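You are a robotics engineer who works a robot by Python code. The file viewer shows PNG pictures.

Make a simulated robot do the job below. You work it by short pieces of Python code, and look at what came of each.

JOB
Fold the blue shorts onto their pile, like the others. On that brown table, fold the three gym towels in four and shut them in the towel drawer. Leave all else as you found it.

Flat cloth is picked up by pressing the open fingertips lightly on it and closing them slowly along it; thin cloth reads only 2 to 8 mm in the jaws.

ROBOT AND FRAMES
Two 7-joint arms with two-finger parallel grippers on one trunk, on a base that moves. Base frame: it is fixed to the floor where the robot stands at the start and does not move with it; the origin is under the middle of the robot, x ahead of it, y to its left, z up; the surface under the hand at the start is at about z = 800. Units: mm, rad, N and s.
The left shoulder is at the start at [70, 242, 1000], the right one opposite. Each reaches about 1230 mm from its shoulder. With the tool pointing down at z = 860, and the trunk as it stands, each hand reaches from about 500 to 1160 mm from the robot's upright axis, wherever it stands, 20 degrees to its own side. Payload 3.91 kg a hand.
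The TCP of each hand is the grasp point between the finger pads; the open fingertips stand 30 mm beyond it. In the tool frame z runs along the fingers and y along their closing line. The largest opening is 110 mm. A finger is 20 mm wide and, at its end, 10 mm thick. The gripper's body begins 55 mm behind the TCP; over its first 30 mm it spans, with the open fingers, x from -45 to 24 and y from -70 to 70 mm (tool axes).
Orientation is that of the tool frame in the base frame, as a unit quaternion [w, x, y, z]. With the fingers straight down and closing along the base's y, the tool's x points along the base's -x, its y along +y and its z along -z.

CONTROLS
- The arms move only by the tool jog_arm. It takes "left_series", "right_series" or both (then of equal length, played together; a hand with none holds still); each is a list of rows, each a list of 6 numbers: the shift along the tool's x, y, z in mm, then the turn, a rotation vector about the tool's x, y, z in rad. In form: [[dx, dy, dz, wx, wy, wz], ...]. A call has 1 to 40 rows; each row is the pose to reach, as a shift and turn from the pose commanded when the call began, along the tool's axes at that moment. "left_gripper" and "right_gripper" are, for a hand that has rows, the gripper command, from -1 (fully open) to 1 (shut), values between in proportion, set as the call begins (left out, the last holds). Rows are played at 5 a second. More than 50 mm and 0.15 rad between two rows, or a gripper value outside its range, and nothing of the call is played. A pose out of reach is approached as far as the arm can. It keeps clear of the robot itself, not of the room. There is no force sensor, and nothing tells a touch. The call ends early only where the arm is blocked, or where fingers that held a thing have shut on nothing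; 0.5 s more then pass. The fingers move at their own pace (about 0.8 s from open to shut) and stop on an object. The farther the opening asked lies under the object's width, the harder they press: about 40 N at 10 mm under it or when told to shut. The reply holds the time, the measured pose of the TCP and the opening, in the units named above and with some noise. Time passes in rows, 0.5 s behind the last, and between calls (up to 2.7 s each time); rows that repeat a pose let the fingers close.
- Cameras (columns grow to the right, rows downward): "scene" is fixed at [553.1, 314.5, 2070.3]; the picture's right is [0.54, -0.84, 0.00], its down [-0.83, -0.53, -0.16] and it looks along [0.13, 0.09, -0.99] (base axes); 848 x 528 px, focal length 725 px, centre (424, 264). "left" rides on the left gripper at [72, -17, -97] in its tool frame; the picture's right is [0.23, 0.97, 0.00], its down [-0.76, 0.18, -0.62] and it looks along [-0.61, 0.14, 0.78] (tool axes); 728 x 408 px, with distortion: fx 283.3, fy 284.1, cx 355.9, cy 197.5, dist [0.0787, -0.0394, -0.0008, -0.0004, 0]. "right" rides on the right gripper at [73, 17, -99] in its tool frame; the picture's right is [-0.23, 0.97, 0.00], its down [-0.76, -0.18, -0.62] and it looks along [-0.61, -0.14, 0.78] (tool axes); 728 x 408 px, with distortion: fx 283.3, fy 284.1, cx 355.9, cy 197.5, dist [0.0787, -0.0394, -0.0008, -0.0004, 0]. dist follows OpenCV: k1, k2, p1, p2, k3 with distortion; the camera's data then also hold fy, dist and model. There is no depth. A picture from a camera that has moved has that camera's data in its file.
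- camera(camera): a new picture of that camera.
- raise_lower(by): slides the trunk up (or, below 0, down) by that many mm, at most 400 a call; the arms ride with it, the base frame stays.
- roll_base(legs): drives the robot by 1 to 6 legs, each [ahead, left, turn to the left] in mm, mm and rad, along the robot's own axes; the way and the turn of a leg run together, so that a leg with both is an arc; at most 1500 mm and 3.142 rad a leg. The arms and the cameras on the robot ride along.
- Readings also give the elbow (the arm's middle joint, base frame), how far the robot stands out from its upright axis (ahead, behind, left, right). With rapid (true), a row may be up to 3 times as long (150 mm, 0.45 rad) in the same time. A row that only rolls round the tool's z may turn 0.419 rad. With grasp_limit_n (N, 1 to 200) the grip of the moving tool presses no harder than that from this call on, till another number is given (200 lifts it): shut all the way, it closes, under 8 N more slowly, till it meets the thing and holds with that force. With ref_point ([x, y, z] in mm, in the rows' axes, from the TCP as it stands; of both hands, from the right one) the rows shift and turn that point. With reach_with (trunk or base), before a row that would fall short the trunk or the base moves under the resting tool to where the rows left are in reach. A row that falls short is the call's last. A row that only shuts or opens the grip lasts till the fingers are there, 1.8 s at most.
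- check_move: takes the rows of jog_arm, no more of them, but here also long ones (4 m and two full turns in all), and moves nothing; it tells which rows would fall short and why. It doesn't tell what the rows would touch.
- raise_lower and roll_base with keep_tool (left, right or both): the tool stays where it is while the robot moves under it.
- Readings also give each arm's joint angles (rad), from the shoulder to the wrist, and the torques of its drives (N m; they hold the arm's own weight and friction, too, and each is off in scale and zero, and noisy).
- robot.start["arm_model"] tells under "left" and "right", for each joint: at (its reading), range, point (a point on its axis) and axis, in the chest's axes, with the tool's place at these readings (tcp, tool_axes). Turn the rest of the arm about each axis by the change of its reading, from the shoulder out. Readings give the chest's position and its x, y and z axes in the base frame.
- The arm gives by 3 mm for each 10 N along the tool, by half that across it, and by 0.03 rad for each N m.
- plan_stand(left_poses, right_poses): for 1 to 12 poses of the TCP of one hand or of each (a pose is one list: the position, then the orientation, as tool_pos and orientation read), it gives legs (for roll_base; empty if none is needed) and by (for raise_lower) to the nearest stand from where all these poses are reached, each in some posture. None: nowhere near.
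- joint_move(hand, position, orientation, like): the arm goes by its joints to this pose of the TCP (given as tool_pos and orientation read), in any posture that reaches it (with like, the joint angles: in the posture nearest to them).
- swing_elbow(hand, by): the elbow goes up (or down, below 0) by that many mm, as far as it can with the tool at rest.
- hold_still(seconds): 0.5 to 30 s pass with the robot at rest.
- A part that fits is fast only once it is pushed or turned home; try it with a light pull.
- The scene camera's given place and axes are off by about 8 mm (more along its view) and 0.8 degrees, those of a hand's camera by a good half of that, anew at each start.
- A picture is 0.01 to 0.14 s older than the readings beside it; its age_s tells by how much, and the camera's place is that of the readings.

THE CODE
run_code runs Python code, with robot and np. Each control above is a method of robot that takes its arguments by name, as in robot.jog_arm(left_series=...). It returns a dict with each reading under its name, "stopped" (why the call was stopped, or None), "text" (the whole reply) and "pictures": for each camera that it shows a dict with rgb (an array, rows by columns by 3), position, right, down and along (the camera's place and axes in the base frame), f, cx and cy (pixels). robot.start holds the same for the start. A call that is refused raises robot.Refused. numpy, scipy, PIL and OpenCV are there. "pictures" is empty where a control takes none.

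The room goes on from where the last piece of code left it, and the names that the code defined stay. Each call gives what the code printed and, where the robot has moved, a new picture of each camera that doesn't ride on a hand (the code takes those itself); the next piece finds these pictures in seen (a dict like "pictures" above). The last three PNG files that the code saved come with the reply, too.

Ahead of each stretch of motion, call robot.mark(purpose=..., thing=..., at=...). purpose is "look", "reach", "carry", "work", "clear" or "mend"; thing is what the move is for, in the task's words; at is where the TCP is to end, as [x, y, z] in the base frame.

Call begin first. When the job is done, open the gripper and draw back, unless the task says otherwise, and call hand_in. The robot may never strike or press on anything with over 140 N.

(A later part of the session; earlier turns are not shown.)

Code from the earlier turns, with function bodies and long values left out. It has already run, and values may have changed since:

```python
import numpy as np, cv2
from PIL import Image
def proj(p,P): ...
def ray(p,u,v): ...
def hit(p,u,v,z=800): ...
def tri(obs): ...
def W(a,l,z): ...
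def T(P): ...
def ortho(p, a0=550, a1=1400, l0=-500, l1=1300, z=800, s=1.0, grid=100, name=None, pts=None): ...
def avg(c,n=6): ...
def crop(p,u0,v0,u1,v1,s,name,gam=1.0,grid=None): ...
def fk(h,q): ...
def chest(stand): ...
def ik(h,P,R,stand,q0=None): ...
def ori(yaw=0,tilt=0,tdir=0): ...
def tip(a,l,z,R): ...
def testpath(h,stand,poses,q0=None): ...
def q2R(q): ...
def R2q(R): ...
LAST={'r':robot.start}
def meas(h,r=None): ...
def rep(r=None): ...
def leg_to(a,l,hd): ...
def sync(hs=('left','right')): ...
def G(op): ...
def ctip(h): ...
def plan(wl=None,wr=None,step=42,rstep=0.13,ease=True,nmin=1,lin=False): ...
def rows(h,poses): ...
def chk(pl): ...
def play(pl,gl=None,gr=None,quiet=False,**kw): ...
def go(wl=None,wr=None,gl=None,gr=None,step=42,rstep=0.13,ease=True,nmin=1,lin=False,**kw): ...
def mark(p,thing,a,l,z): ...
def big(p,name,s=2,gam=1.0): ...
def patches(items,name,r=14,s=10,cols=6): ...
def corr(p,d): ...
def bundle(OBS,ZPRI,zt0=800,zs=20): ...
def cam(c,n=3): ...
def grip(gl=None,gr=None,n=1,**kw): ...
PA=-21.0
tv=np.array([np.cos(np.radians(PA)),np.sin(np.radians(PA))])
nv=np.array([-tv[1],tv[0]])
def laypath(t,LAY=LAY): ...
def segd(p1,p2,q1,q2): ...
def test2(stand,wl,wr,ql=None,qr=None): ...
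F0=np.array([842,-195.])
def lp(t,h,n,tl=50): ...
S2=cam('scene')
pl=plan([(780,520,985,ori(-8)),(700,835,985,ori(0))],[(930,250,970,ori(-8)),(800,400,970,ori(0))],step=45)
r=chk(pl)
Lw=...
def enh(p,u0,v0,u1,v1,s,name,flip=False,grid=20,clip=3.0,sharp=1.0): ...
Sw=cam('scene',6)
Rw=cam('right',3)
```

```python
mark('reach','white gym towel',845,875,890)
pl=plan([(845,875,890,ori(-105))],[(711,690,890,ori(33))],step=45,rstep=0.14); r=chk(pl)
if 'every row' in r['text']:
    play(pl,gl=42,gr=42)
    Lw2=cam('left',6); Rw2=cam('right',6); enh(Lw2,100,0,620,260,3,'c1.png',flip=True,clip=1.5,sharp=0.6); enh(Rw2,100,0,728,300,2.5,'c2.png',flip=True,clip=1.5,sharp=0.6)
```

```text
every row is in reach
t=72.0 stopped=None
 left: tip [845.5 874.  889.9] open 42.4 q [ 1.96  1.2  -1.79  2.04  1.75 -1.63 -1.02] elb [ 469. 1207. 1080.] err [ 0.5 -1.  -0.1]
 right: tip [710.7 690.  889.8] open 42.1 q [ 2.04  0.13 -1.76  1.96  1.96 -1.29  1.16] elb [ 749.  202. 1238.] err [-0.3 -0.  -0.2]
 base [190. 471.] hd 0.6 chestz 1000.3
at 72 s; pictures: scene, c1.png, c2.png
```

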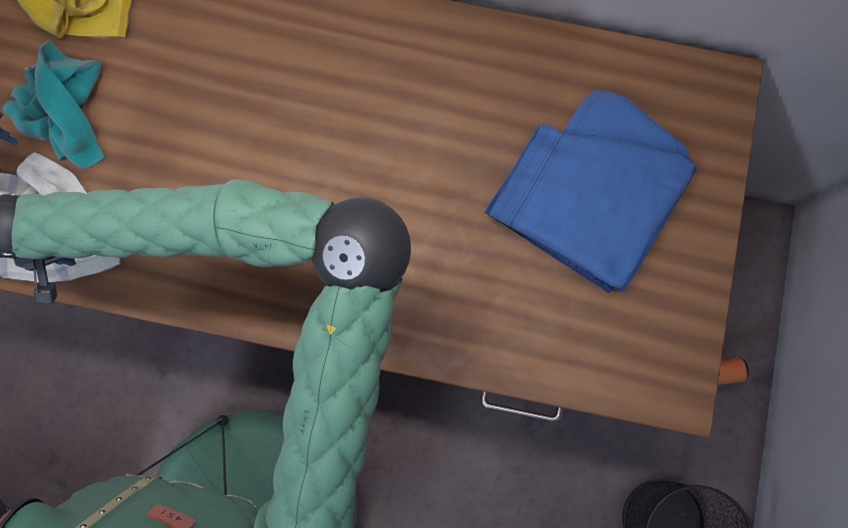

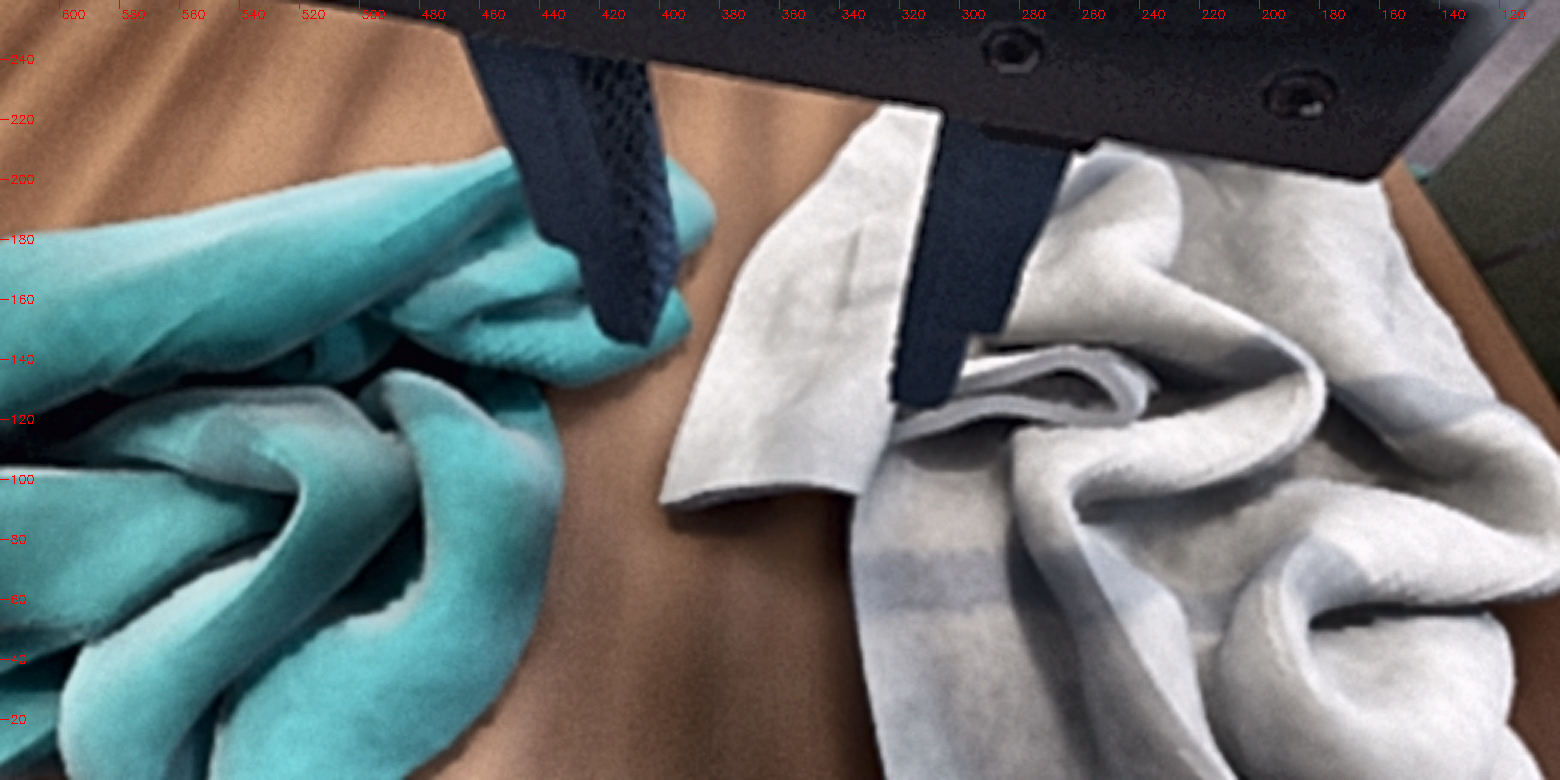

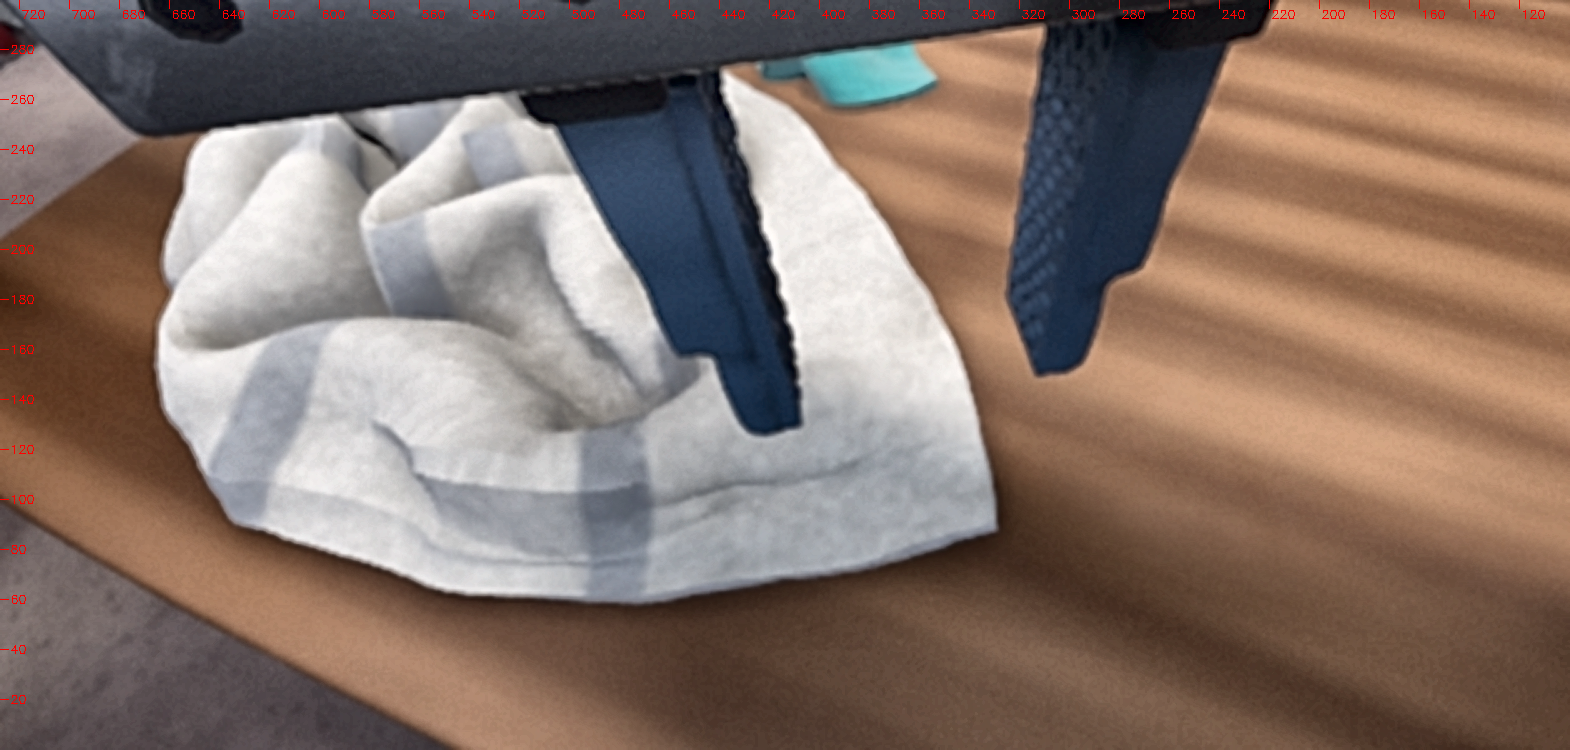

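```python
def tr(*obs):
    X,e=tri(obs); print(T(X).round(1),[list(map(float,x)) for x in e]); return T(X)
tr((Lw2,399,91),(Lw,359.5,199.5),(Sw,34.5,152))
tr((Lw2,333,95),(Lw,372.5,180),(Sw,16.5,172))
tr((Rw2,334,87),(Lw,182,31),(Sw,119.5,263.5))
ortho(Lw2,760,920,770,930,z=806,s=5,grid=20,name='c1.png')
ortho(Rw2,640,800,630,790,z=803,s=5,grid=20,name='c2.png')
```

```text
[877.1 876.3 801.2] [[1.0, -1.6], [-1.7, -0.4], [-1.0, 0.2]]
[828.5 882.2 822.3] [[1.8, -2.2], [-1.5, 1.6], [-0.4, 1.9]]
[712.  669.1 808.5] [[-3.9, -0.4], [1.6, -0.6], [-0.9, -0.2]]
at 72 s; pictures: c1.png, c2.png
```

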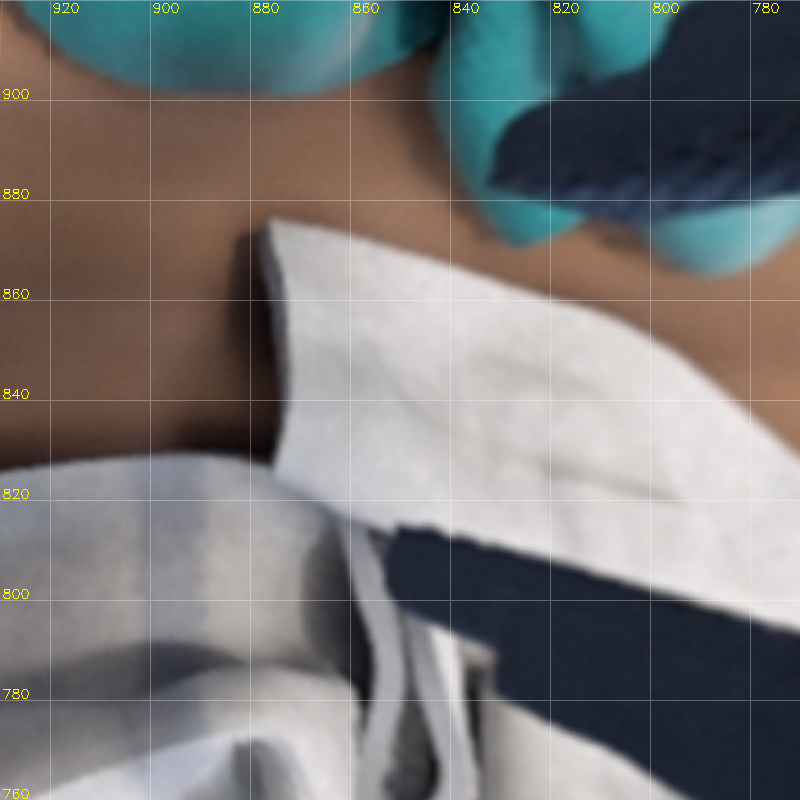

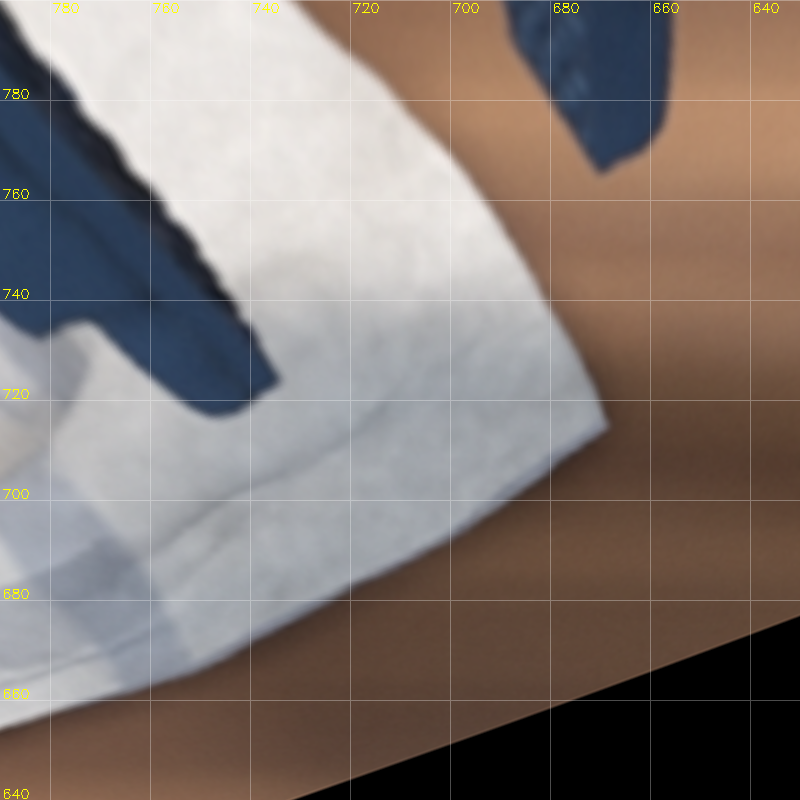

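```python
def down(pl,h,a,l,z,R): pl[h].append((tip(a,l,z,R),R))
mark('reach','white gym towel',854,861,799)
pl=plan([(854,861,835,ori(-103)),(854,861,810)],[(717,694,835,ori(30)),(717,694,810)],step=30,ease=False)
down(pl,'left',854,861,798.5,ori(-103)); down(pl,'right',717,694,798.5,ori(30))
play(pl,gl=33,gr=35)
La=cam('left',2); Ra=cam('right',2); enh(La,200,40,520,260,3,'c1.png',flip=True,clip=1.2,sharp=0.3); enh(Ra,200,40,520,260,3,'c2.png',flip=True,clip=1.2,sharp=0.3)
```

```text
t=73.2 stopped=None
 left: tip [853.4 860.4 805.9] open 32.5 q [ 1.86  1.18 -1.85  2.04  1.66 -1.51 -0.96] elb [ 487. 1202. 1060.] err [-0.3 -0.7  7.4]
 right: tip [716.6 694.5 803.1] open 35.1 q [ 1.96  0.09 -1.86  1.96  1.84 -1.2   1.25] elb [ 768.  223. 1197.] err [-0.5  0.5  4.6]
 base [190. 471.] hd 0.6 chestz 1000.9
at 73 s; pictures: scene, c1.png, c2.png
```

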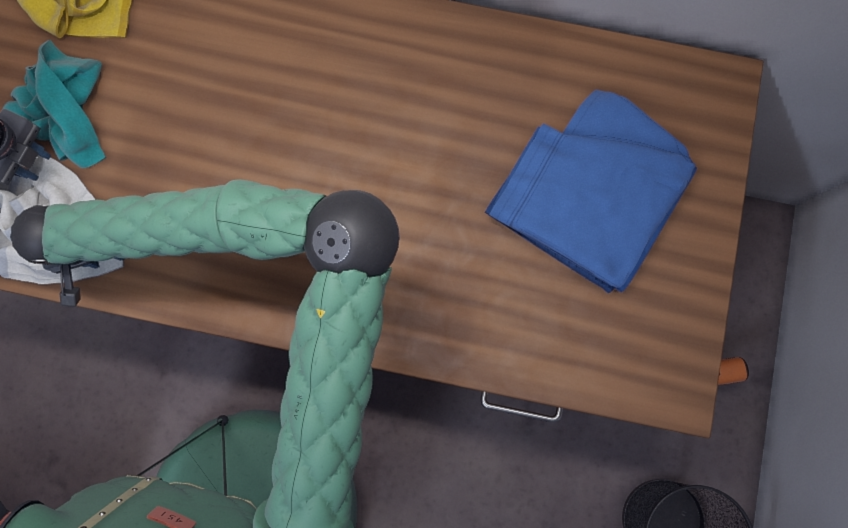

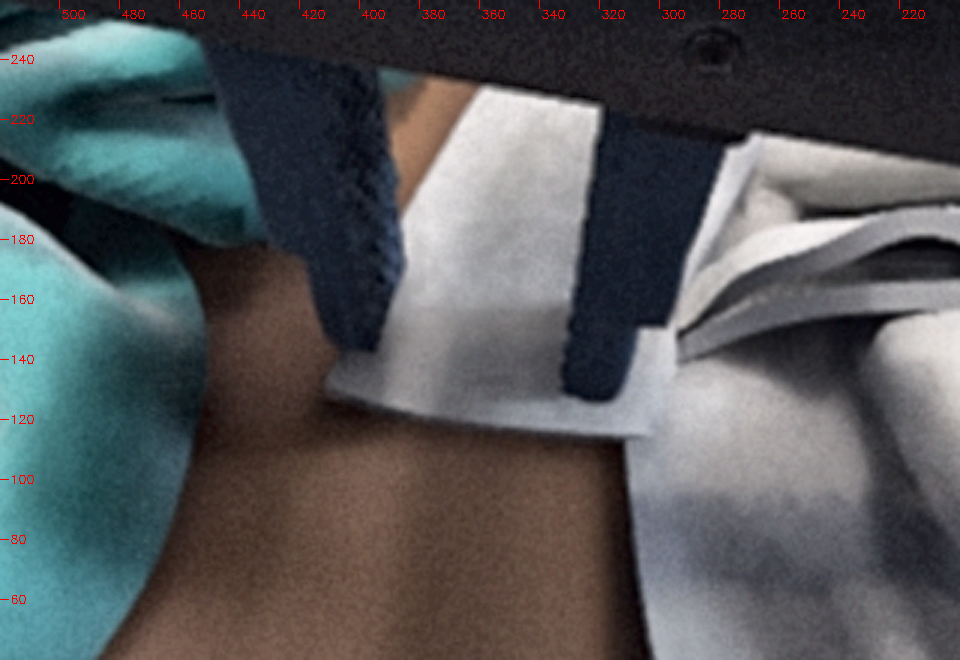

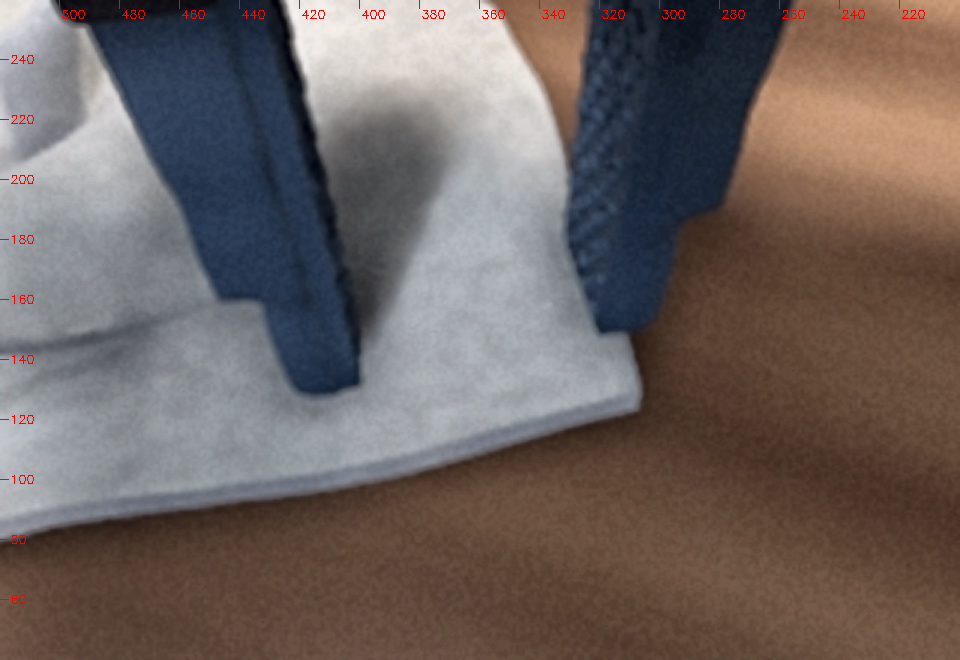

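```python
mark('work','white gym towel',854,861,801)
play({'left':[(tip(854,861,801,ori(-103)),ori(-103))],'right':[(tip(717,694,799.5,ori(30)),ori(30))]},quiet=True)
grip(0,0,grasp_limit_n=30)
La=cam('left',1); enh(La,200,40,520,260,3,'c3.png',flip=True,clip=1.2,sharp=0.3)
```

```text
t=75.6 stopped=None
 left: tip [854.1 860.7 806.1] open 0.0 q [ 1.86  1.18 -1.85  2.04  1.66 -1.51 -0.96] elb [ 487. 1202. 1059.] err [ 0.1 -0.3  5.1]
 right: tip [716.6 695.1 803.2] open 3.4 q [ 1.96  0.09 -1.86  1.96  1.85 -1.2   1.25] elb [ 768.  223. 1195.] err [-0.3  1.   3.7]
 base [190. 471.] hd 0.6 chestz 1000.4
at 76 s; pictures: scene, c3.png
```

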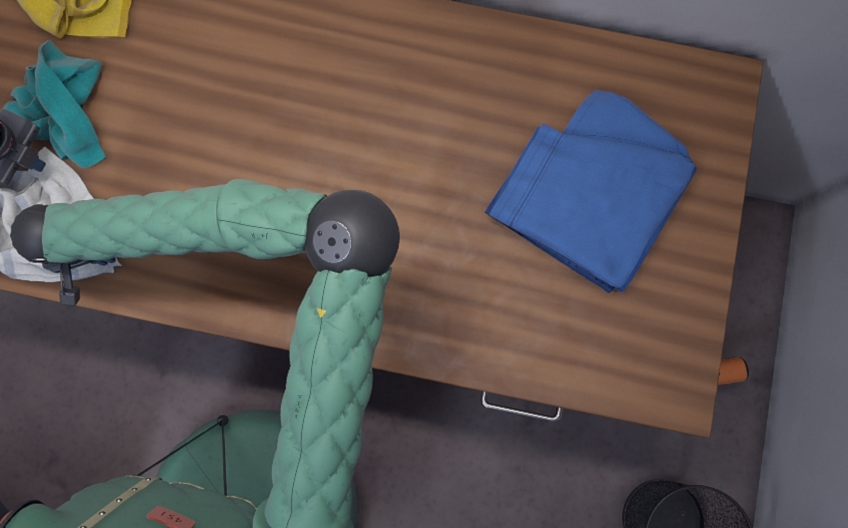

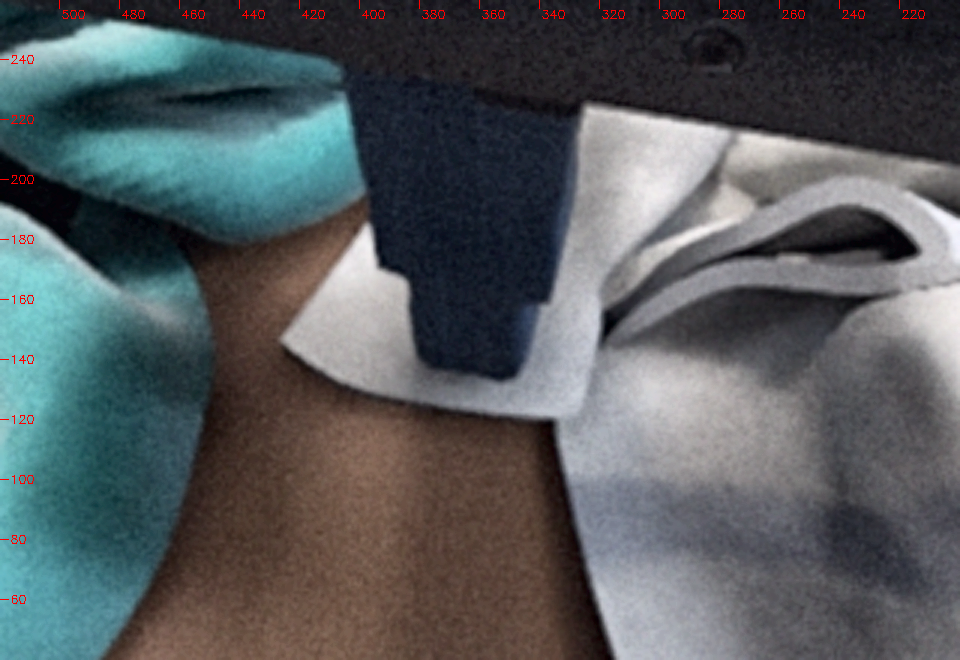

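```python
Lb=cam('left',3)
mark('mend','white gym towel',868,862,835)
go([(858,861,820),(870,864,842)],None,step=20,ease=False,quiet=True)
grip(gl=30)
Lc_=cam('left',5); enh(Lc_,200,20,520,260,4,'c1.png',flip=True,clip=1.5,sharp=0.5)
Sa=cam('scene',4); enh(Sa,0,110,130,230,8,'c2.png',clip=1.5,sharp=0.5)
ortho(Lc_,790,930,790,930,z=804,s=5,grid=20,name='c3.png')
```

```text
t=77.6 stopped=None
 left: tip [870.7 864.1 841.8] open 29.9 q [ 1.88  1.16 -1.81  2.    1.69 -1.56 -0.98] elb [ 493. 1198. 1068.] err [ 0.6  0.1 -0.2]
 right: tip [716.6 695.2 803.2] open 3.4 q [ 1.96  0.09 -1.86  1.96  1.85 -1.2   1.25] elb [ 768.  222. 1195.] err [-0.3  1.1  3.7]
 base [190. 471.] hd 0.6 chestz 1000.3
at 78 s; pictures: scene, c1.png, c2.png, c3.png
```

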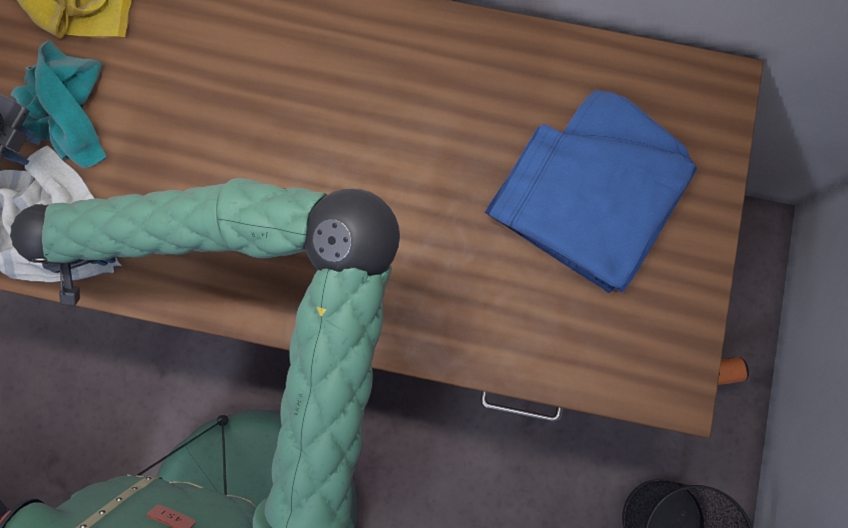

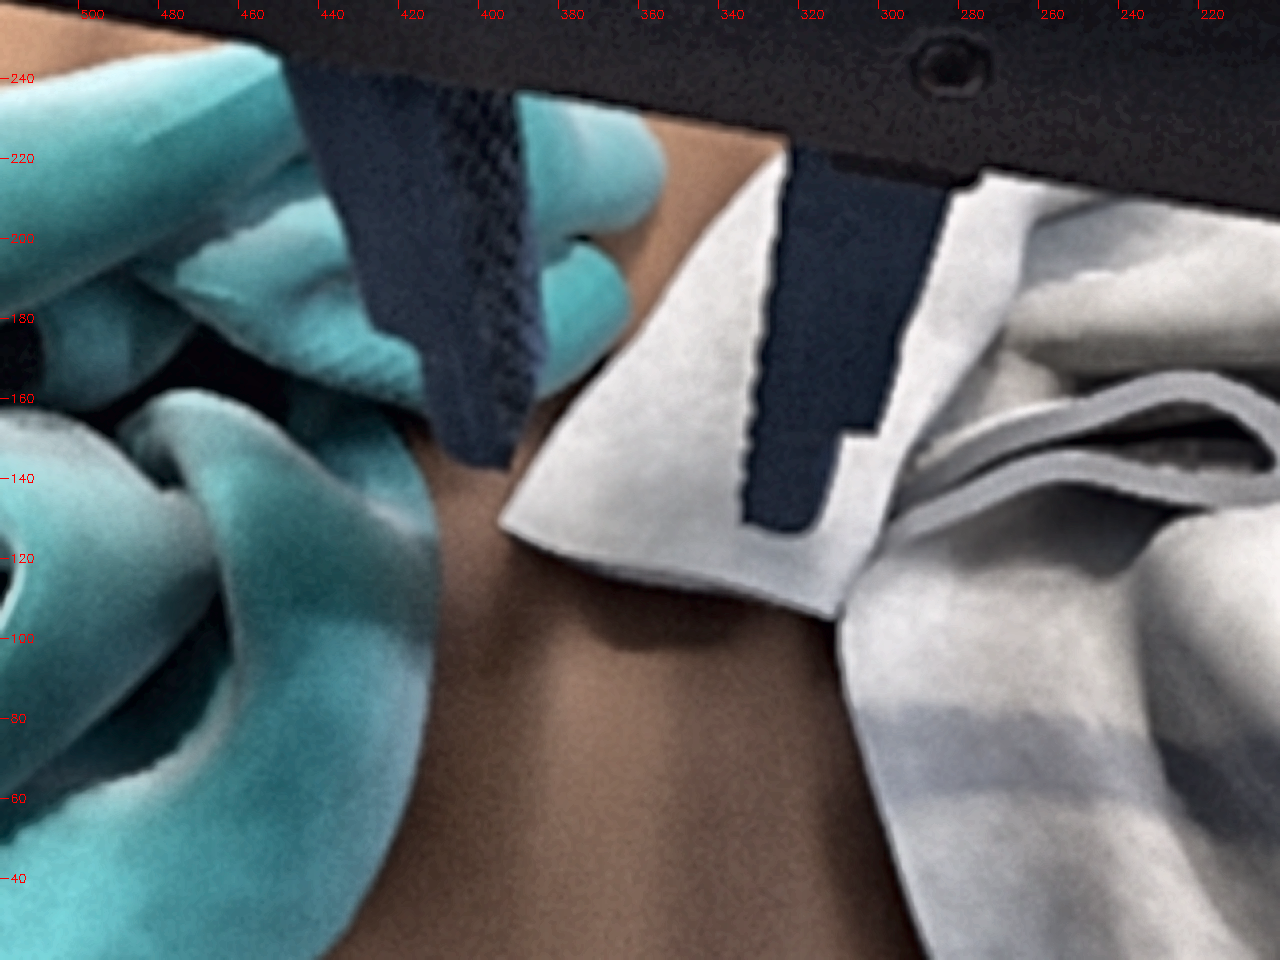

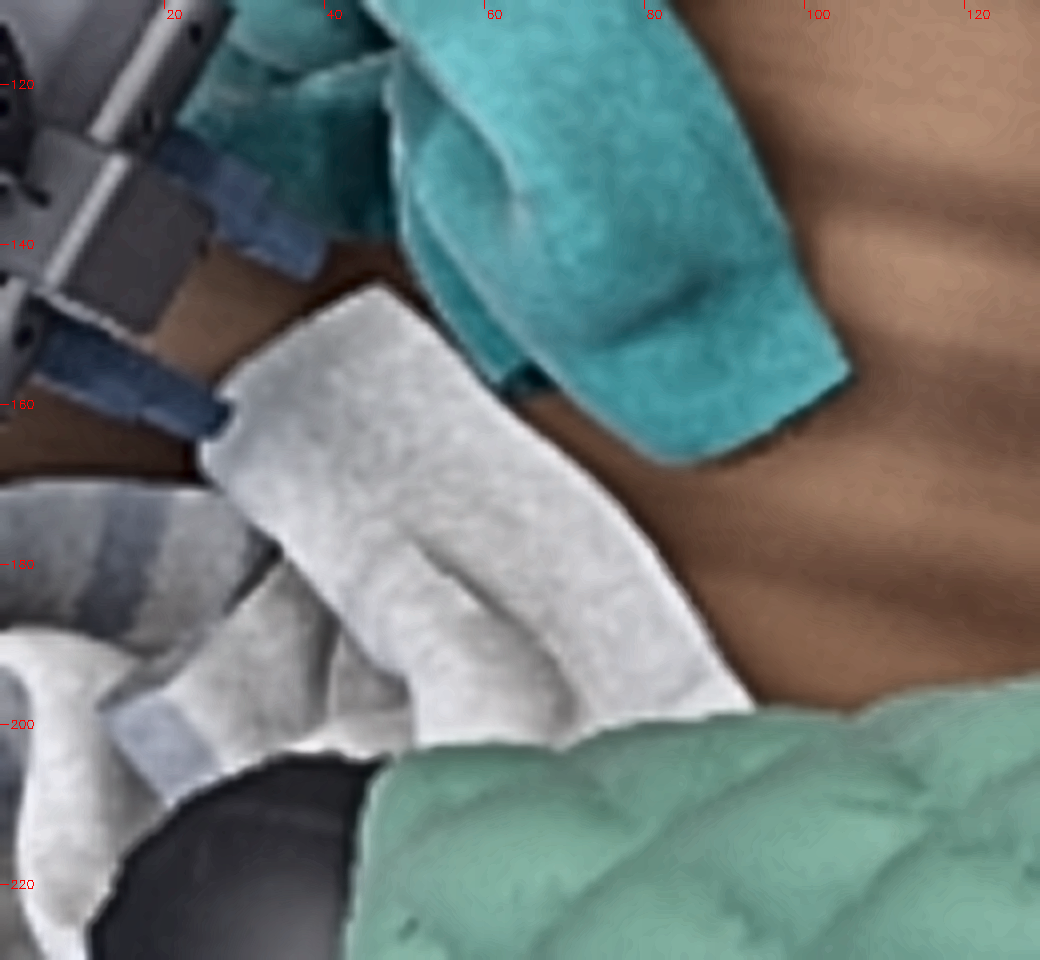

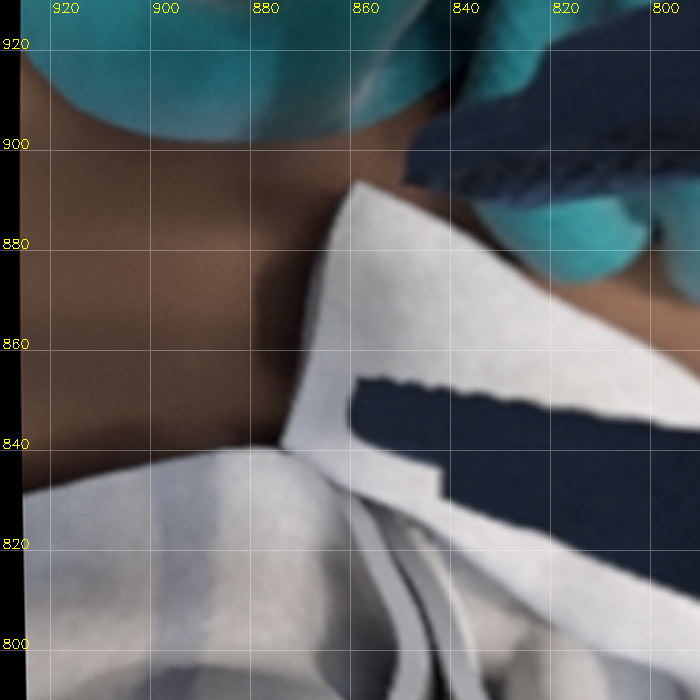

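```python
tr((Lc_,394,128.5),(Sa,46.5,145))
mark('mend','white gym towel',867,842,800)
pl=plan([(867,843,838,ori(-40)),(867,842,812,ori(-31))],None,step=30,rstep=0.2,ease=False)
# keep rows within limits
pl=plan([(867,843,838,ori(-31)),(867,842,811,ori(-31))],None,step=30,rstep=0.145,ease=False)
down(pl,'left',867,842,799.5,ori(-31))
play(pl,gl=36)
La=cam('left',3); enh(La,200,40,520,260,4,'c1.png',flip=True,clip=1.2,sharp=0.3)
```

```text
[894.4 857.3 800.8] [[0.6, 0.1], [-0.0, 0.2]]
t=80.3 stopped=None
 left: tip [867.1 841.5 804.5] open 35.9 q [ 1.87  1.13 -1.88  2.02  1.67 -1.48  0.32] elb [ 506. 1191. 1070.] err [ 0.2 -0.3  5. ]
 right: tip [716.6 695.2 803.2] open 3.4 q [ 1.96  0.09 -1.86  1.96  1.84 -1.2   1.25] elb [ 768.  223. 1196.] err [-0.4  1.1  3.7]
 base [190. 471.] hd 0.6 chestz 1001.3
at 80 s; pictures: scene, c1.png
```

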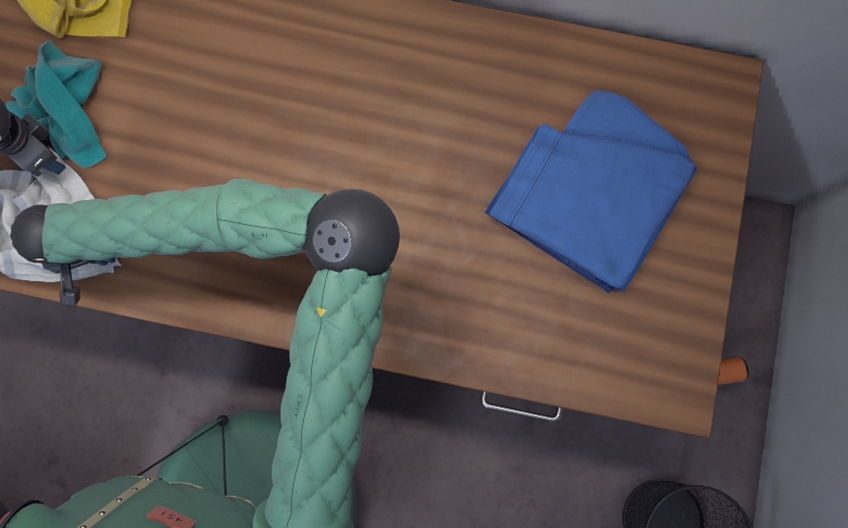

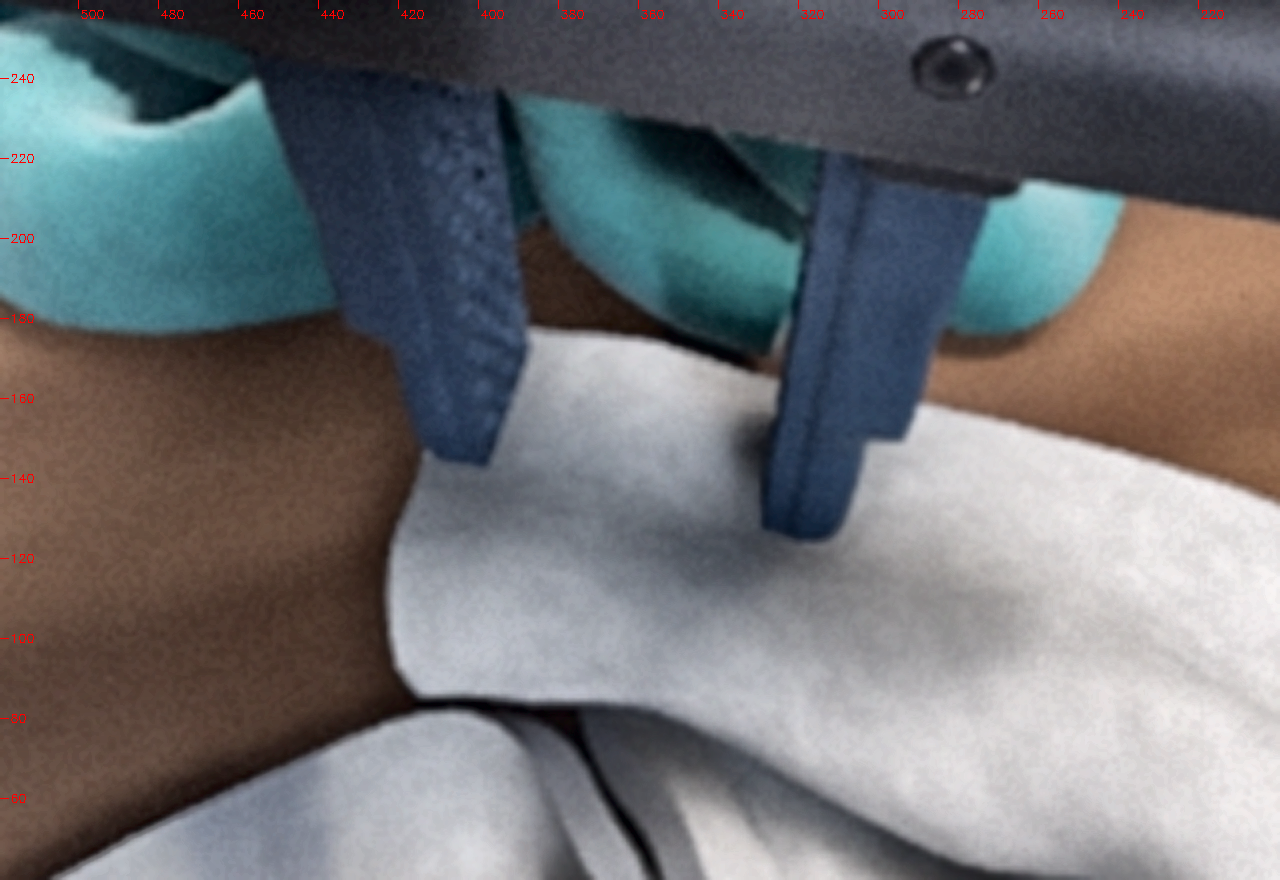

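```python
mark('mend','white gym towel',867,842,800)
grip(gl=0,grasp_limit_n=30)
La=cam('left',3); enh(La,200,40,520,260,4,'c1.png',flip=True,clip=1.2,sharp=0.3)
```

```text
t=81.8 stopped=None
 left: tip [867.2 840.2 804.3] open 5.2 q [ 1.87  1.13 -1.88  2.02  1.67 -1.48  0.32] elb [ 506. 1191. 1069.] err [ 0.1 -1.6  4.8]
 right: tip [716.7 695.3 803.3] open 3.4 q [ 1.96  0.09 -1.86  1.96  1.85 -1.2   1.25] elb [ 768.  223. 1195.] err [-0.2  1.2  3.8]
 base [190. 471.] hd 0.6 chestz 1000.9
at 82 s; pictures: scene, c1.png
```

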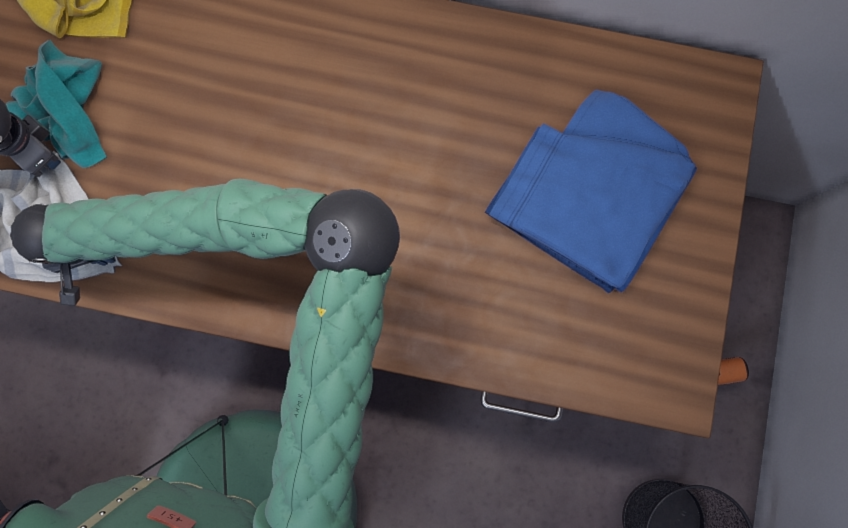

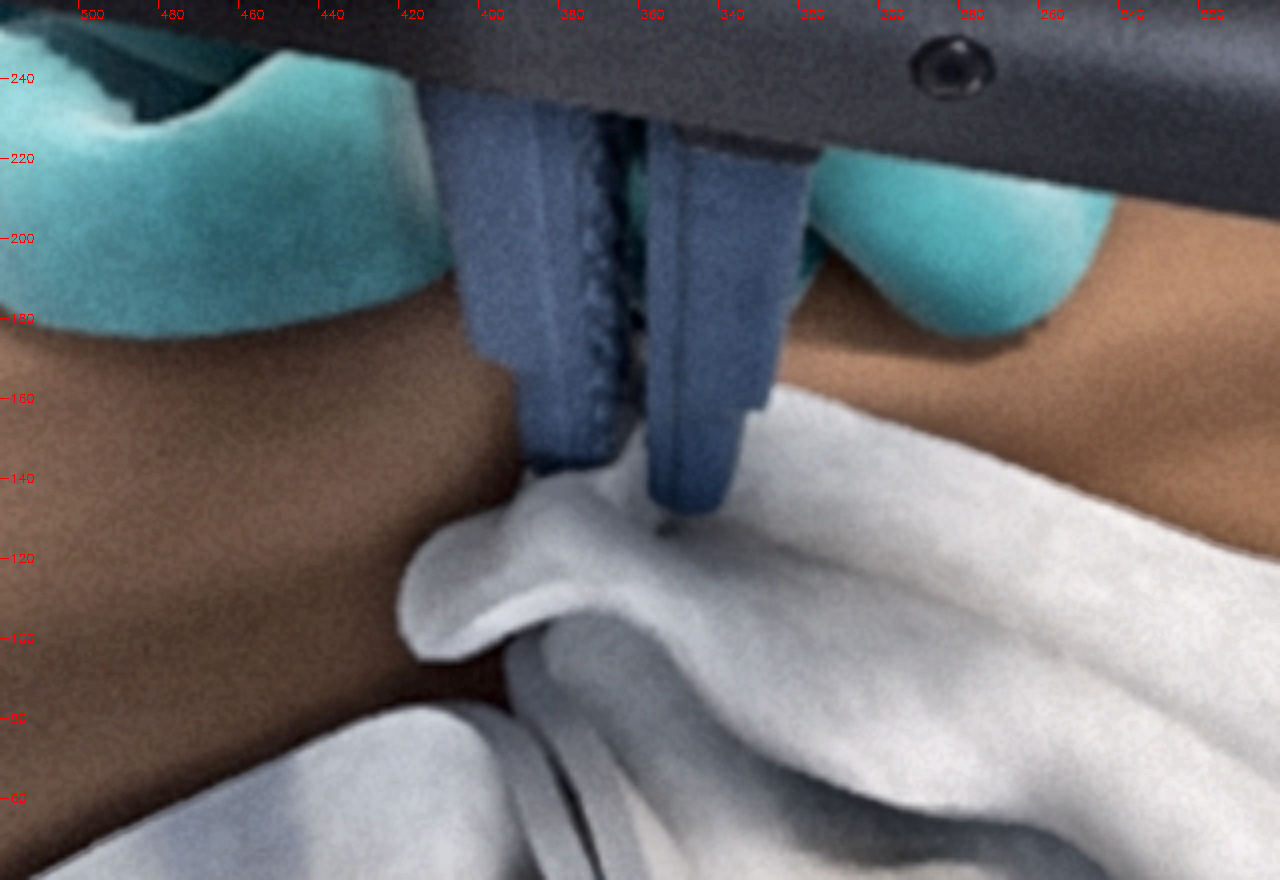

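```python
def pair(a,l,z,ang,d,yl,yr,tl=0,td=0):
    """midpoint, direction (deg) from right to left hand, distance, yaws"""
    e=np.array([np.cos(np.radians(ang)),np.sin(np.radians(ang))])*d/2
    return (a+e[0],l+e[1],z,ori(yl,tl,td)),(a-e[0],l-e[1],z,ori(yr,tl,td))
ws=[pair(790,765,880,46,208,-31,33),pair(785,735,1000,56,210,-26,50,5),pair(810,630,1160,76,212,-12,76,18),pair(910,500,1260,88,214,-2,88,28),pair(1040,440,1275,90,216,0,90,32)]
mark('carry','white gym towel',*ws[-1][0][:3])
pl=plan([w[0] for w in ws],[w[1] for w in ws],step=40); print(len(pl['left'])); r=chk(pl)
if 'every row' in r['text']:
    play(pl)
    big(cam('left',1),'c1.png'); big(cam('right',1),'c2.png')
```

```text
21
every row is in reach
t=86.5 stopped=None
 left: tip [1038.3  543.6 1276.1] open 4.7 q [ 2.25  0.49 -1.65  1.48  1.67 -1.55  0.98] elb [ 643.  938. 1310.] err [-1.7 -4.3  1.1]
 right: tip [1038.8  330.4 1275.2] open 3.1 q [ 2.19  0.61 -1.57  1.52  1.61 -1.62 -0.64] elb [ 643.  -45. 1273.] err [-1.1 -1.7  0.3]
 base [190. 471.] hd 0.6 chestz 1000.7
at 88 s; pictures: scene, c1.png, c2.png
```

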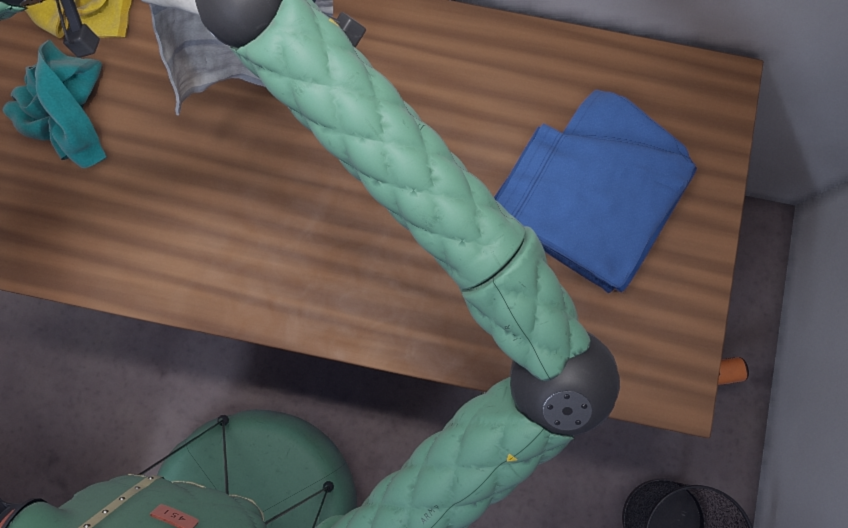

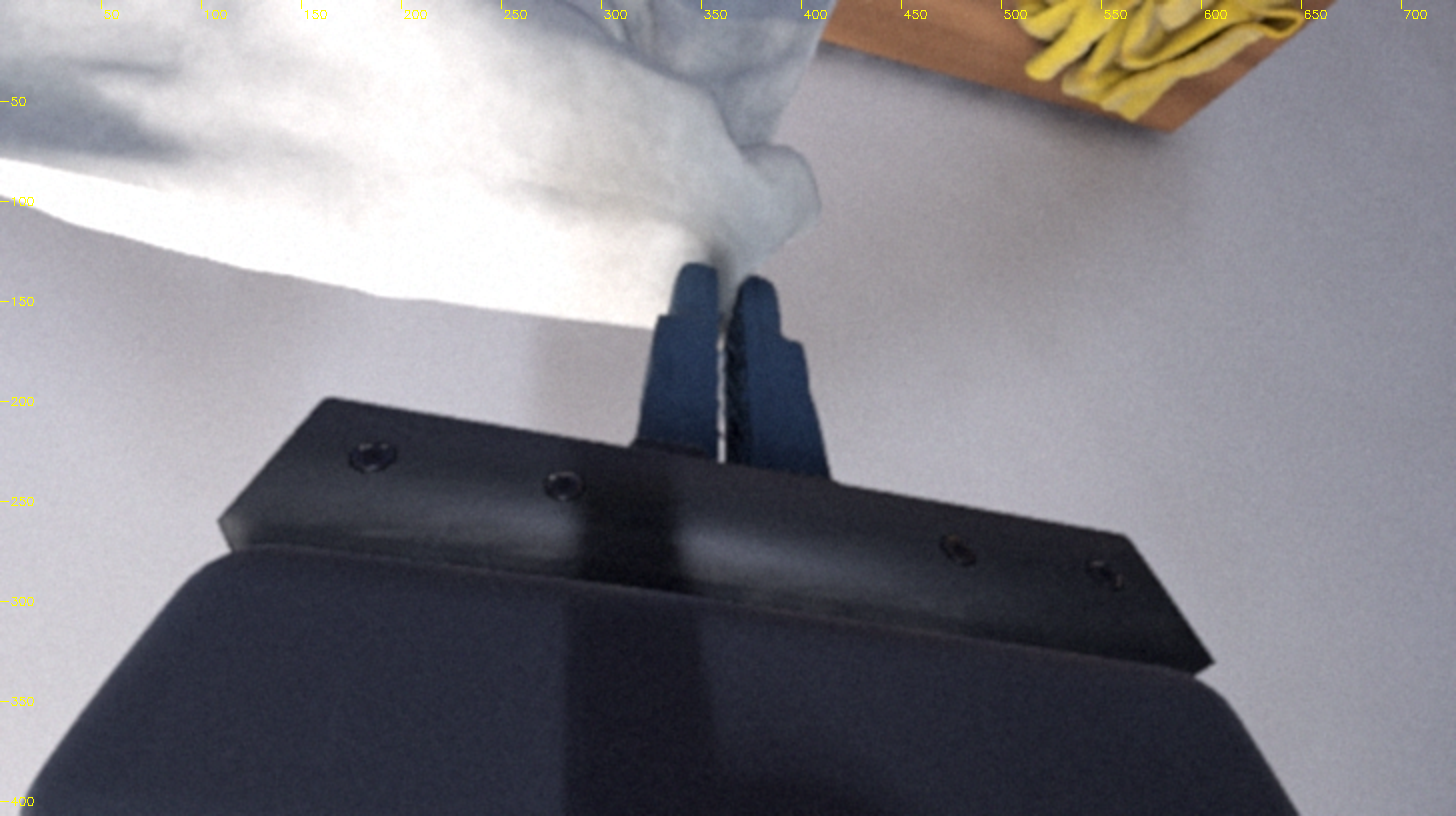

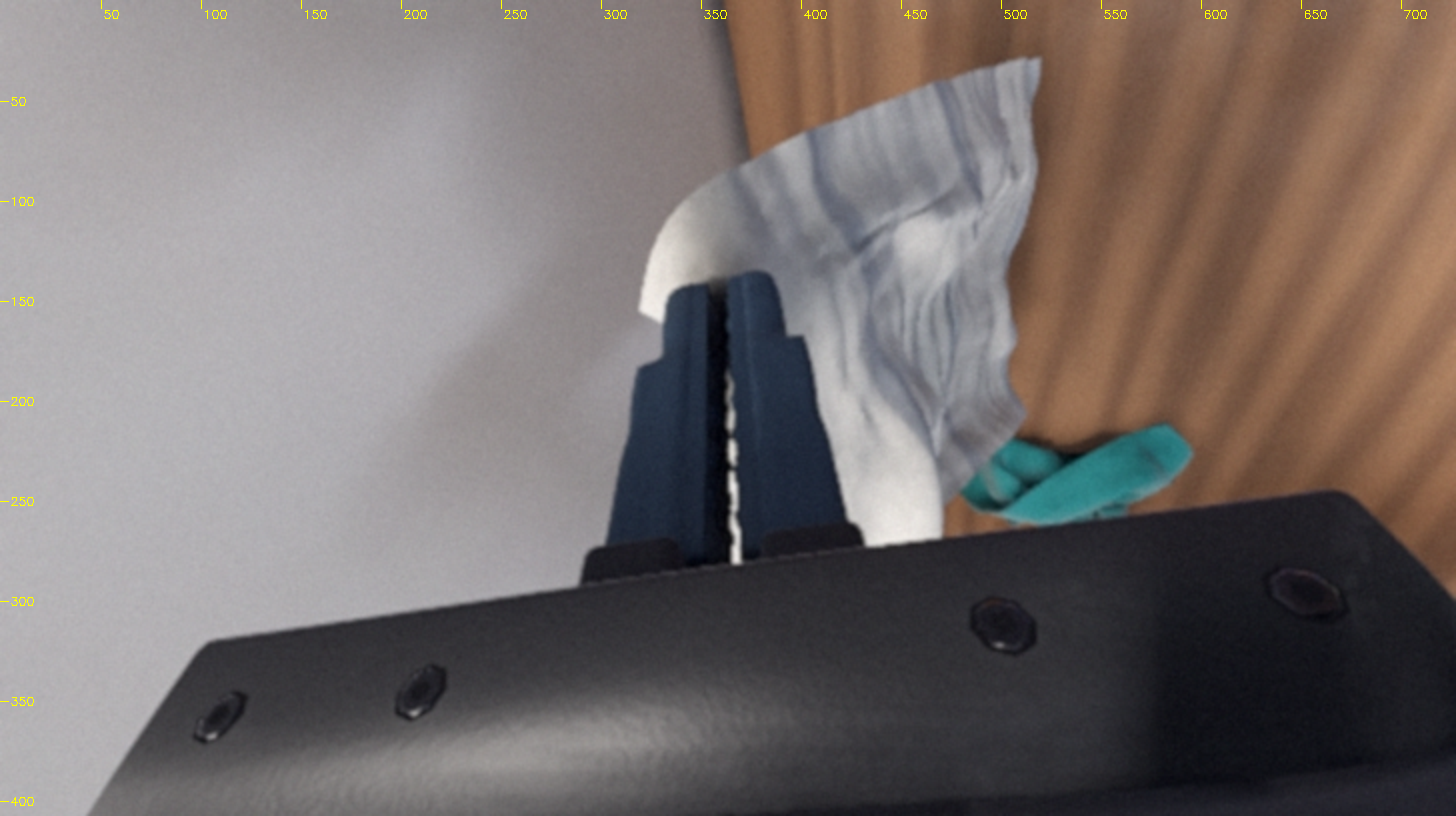

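```python
Ra=cam('right',2); Sa=cam('scene',2)
enh(Ra,300,0,620,280,4,'c1.png',clip=1.5,sharp=0.5); enh(Sa,120,0,400,140,5,'c2.png',clip=1.5,sharp=0.5)
X=tr((Ra,512,207),(Sa,177,115))
for z in (830,860,890,920): print(z,T(hit(Ra,519,29,z)).round(0))
```

```text
[974.2 578.7 988.3] [[24.9, -8.3], [-5.8, -21.4]]
830 [1044.  393.  830.]
860 [1040.  386.  860.]
890 [1035.  379.  890.]
920 [1031.  371.  920.]
at 91 s; pictures: c1.png, c2.png
```

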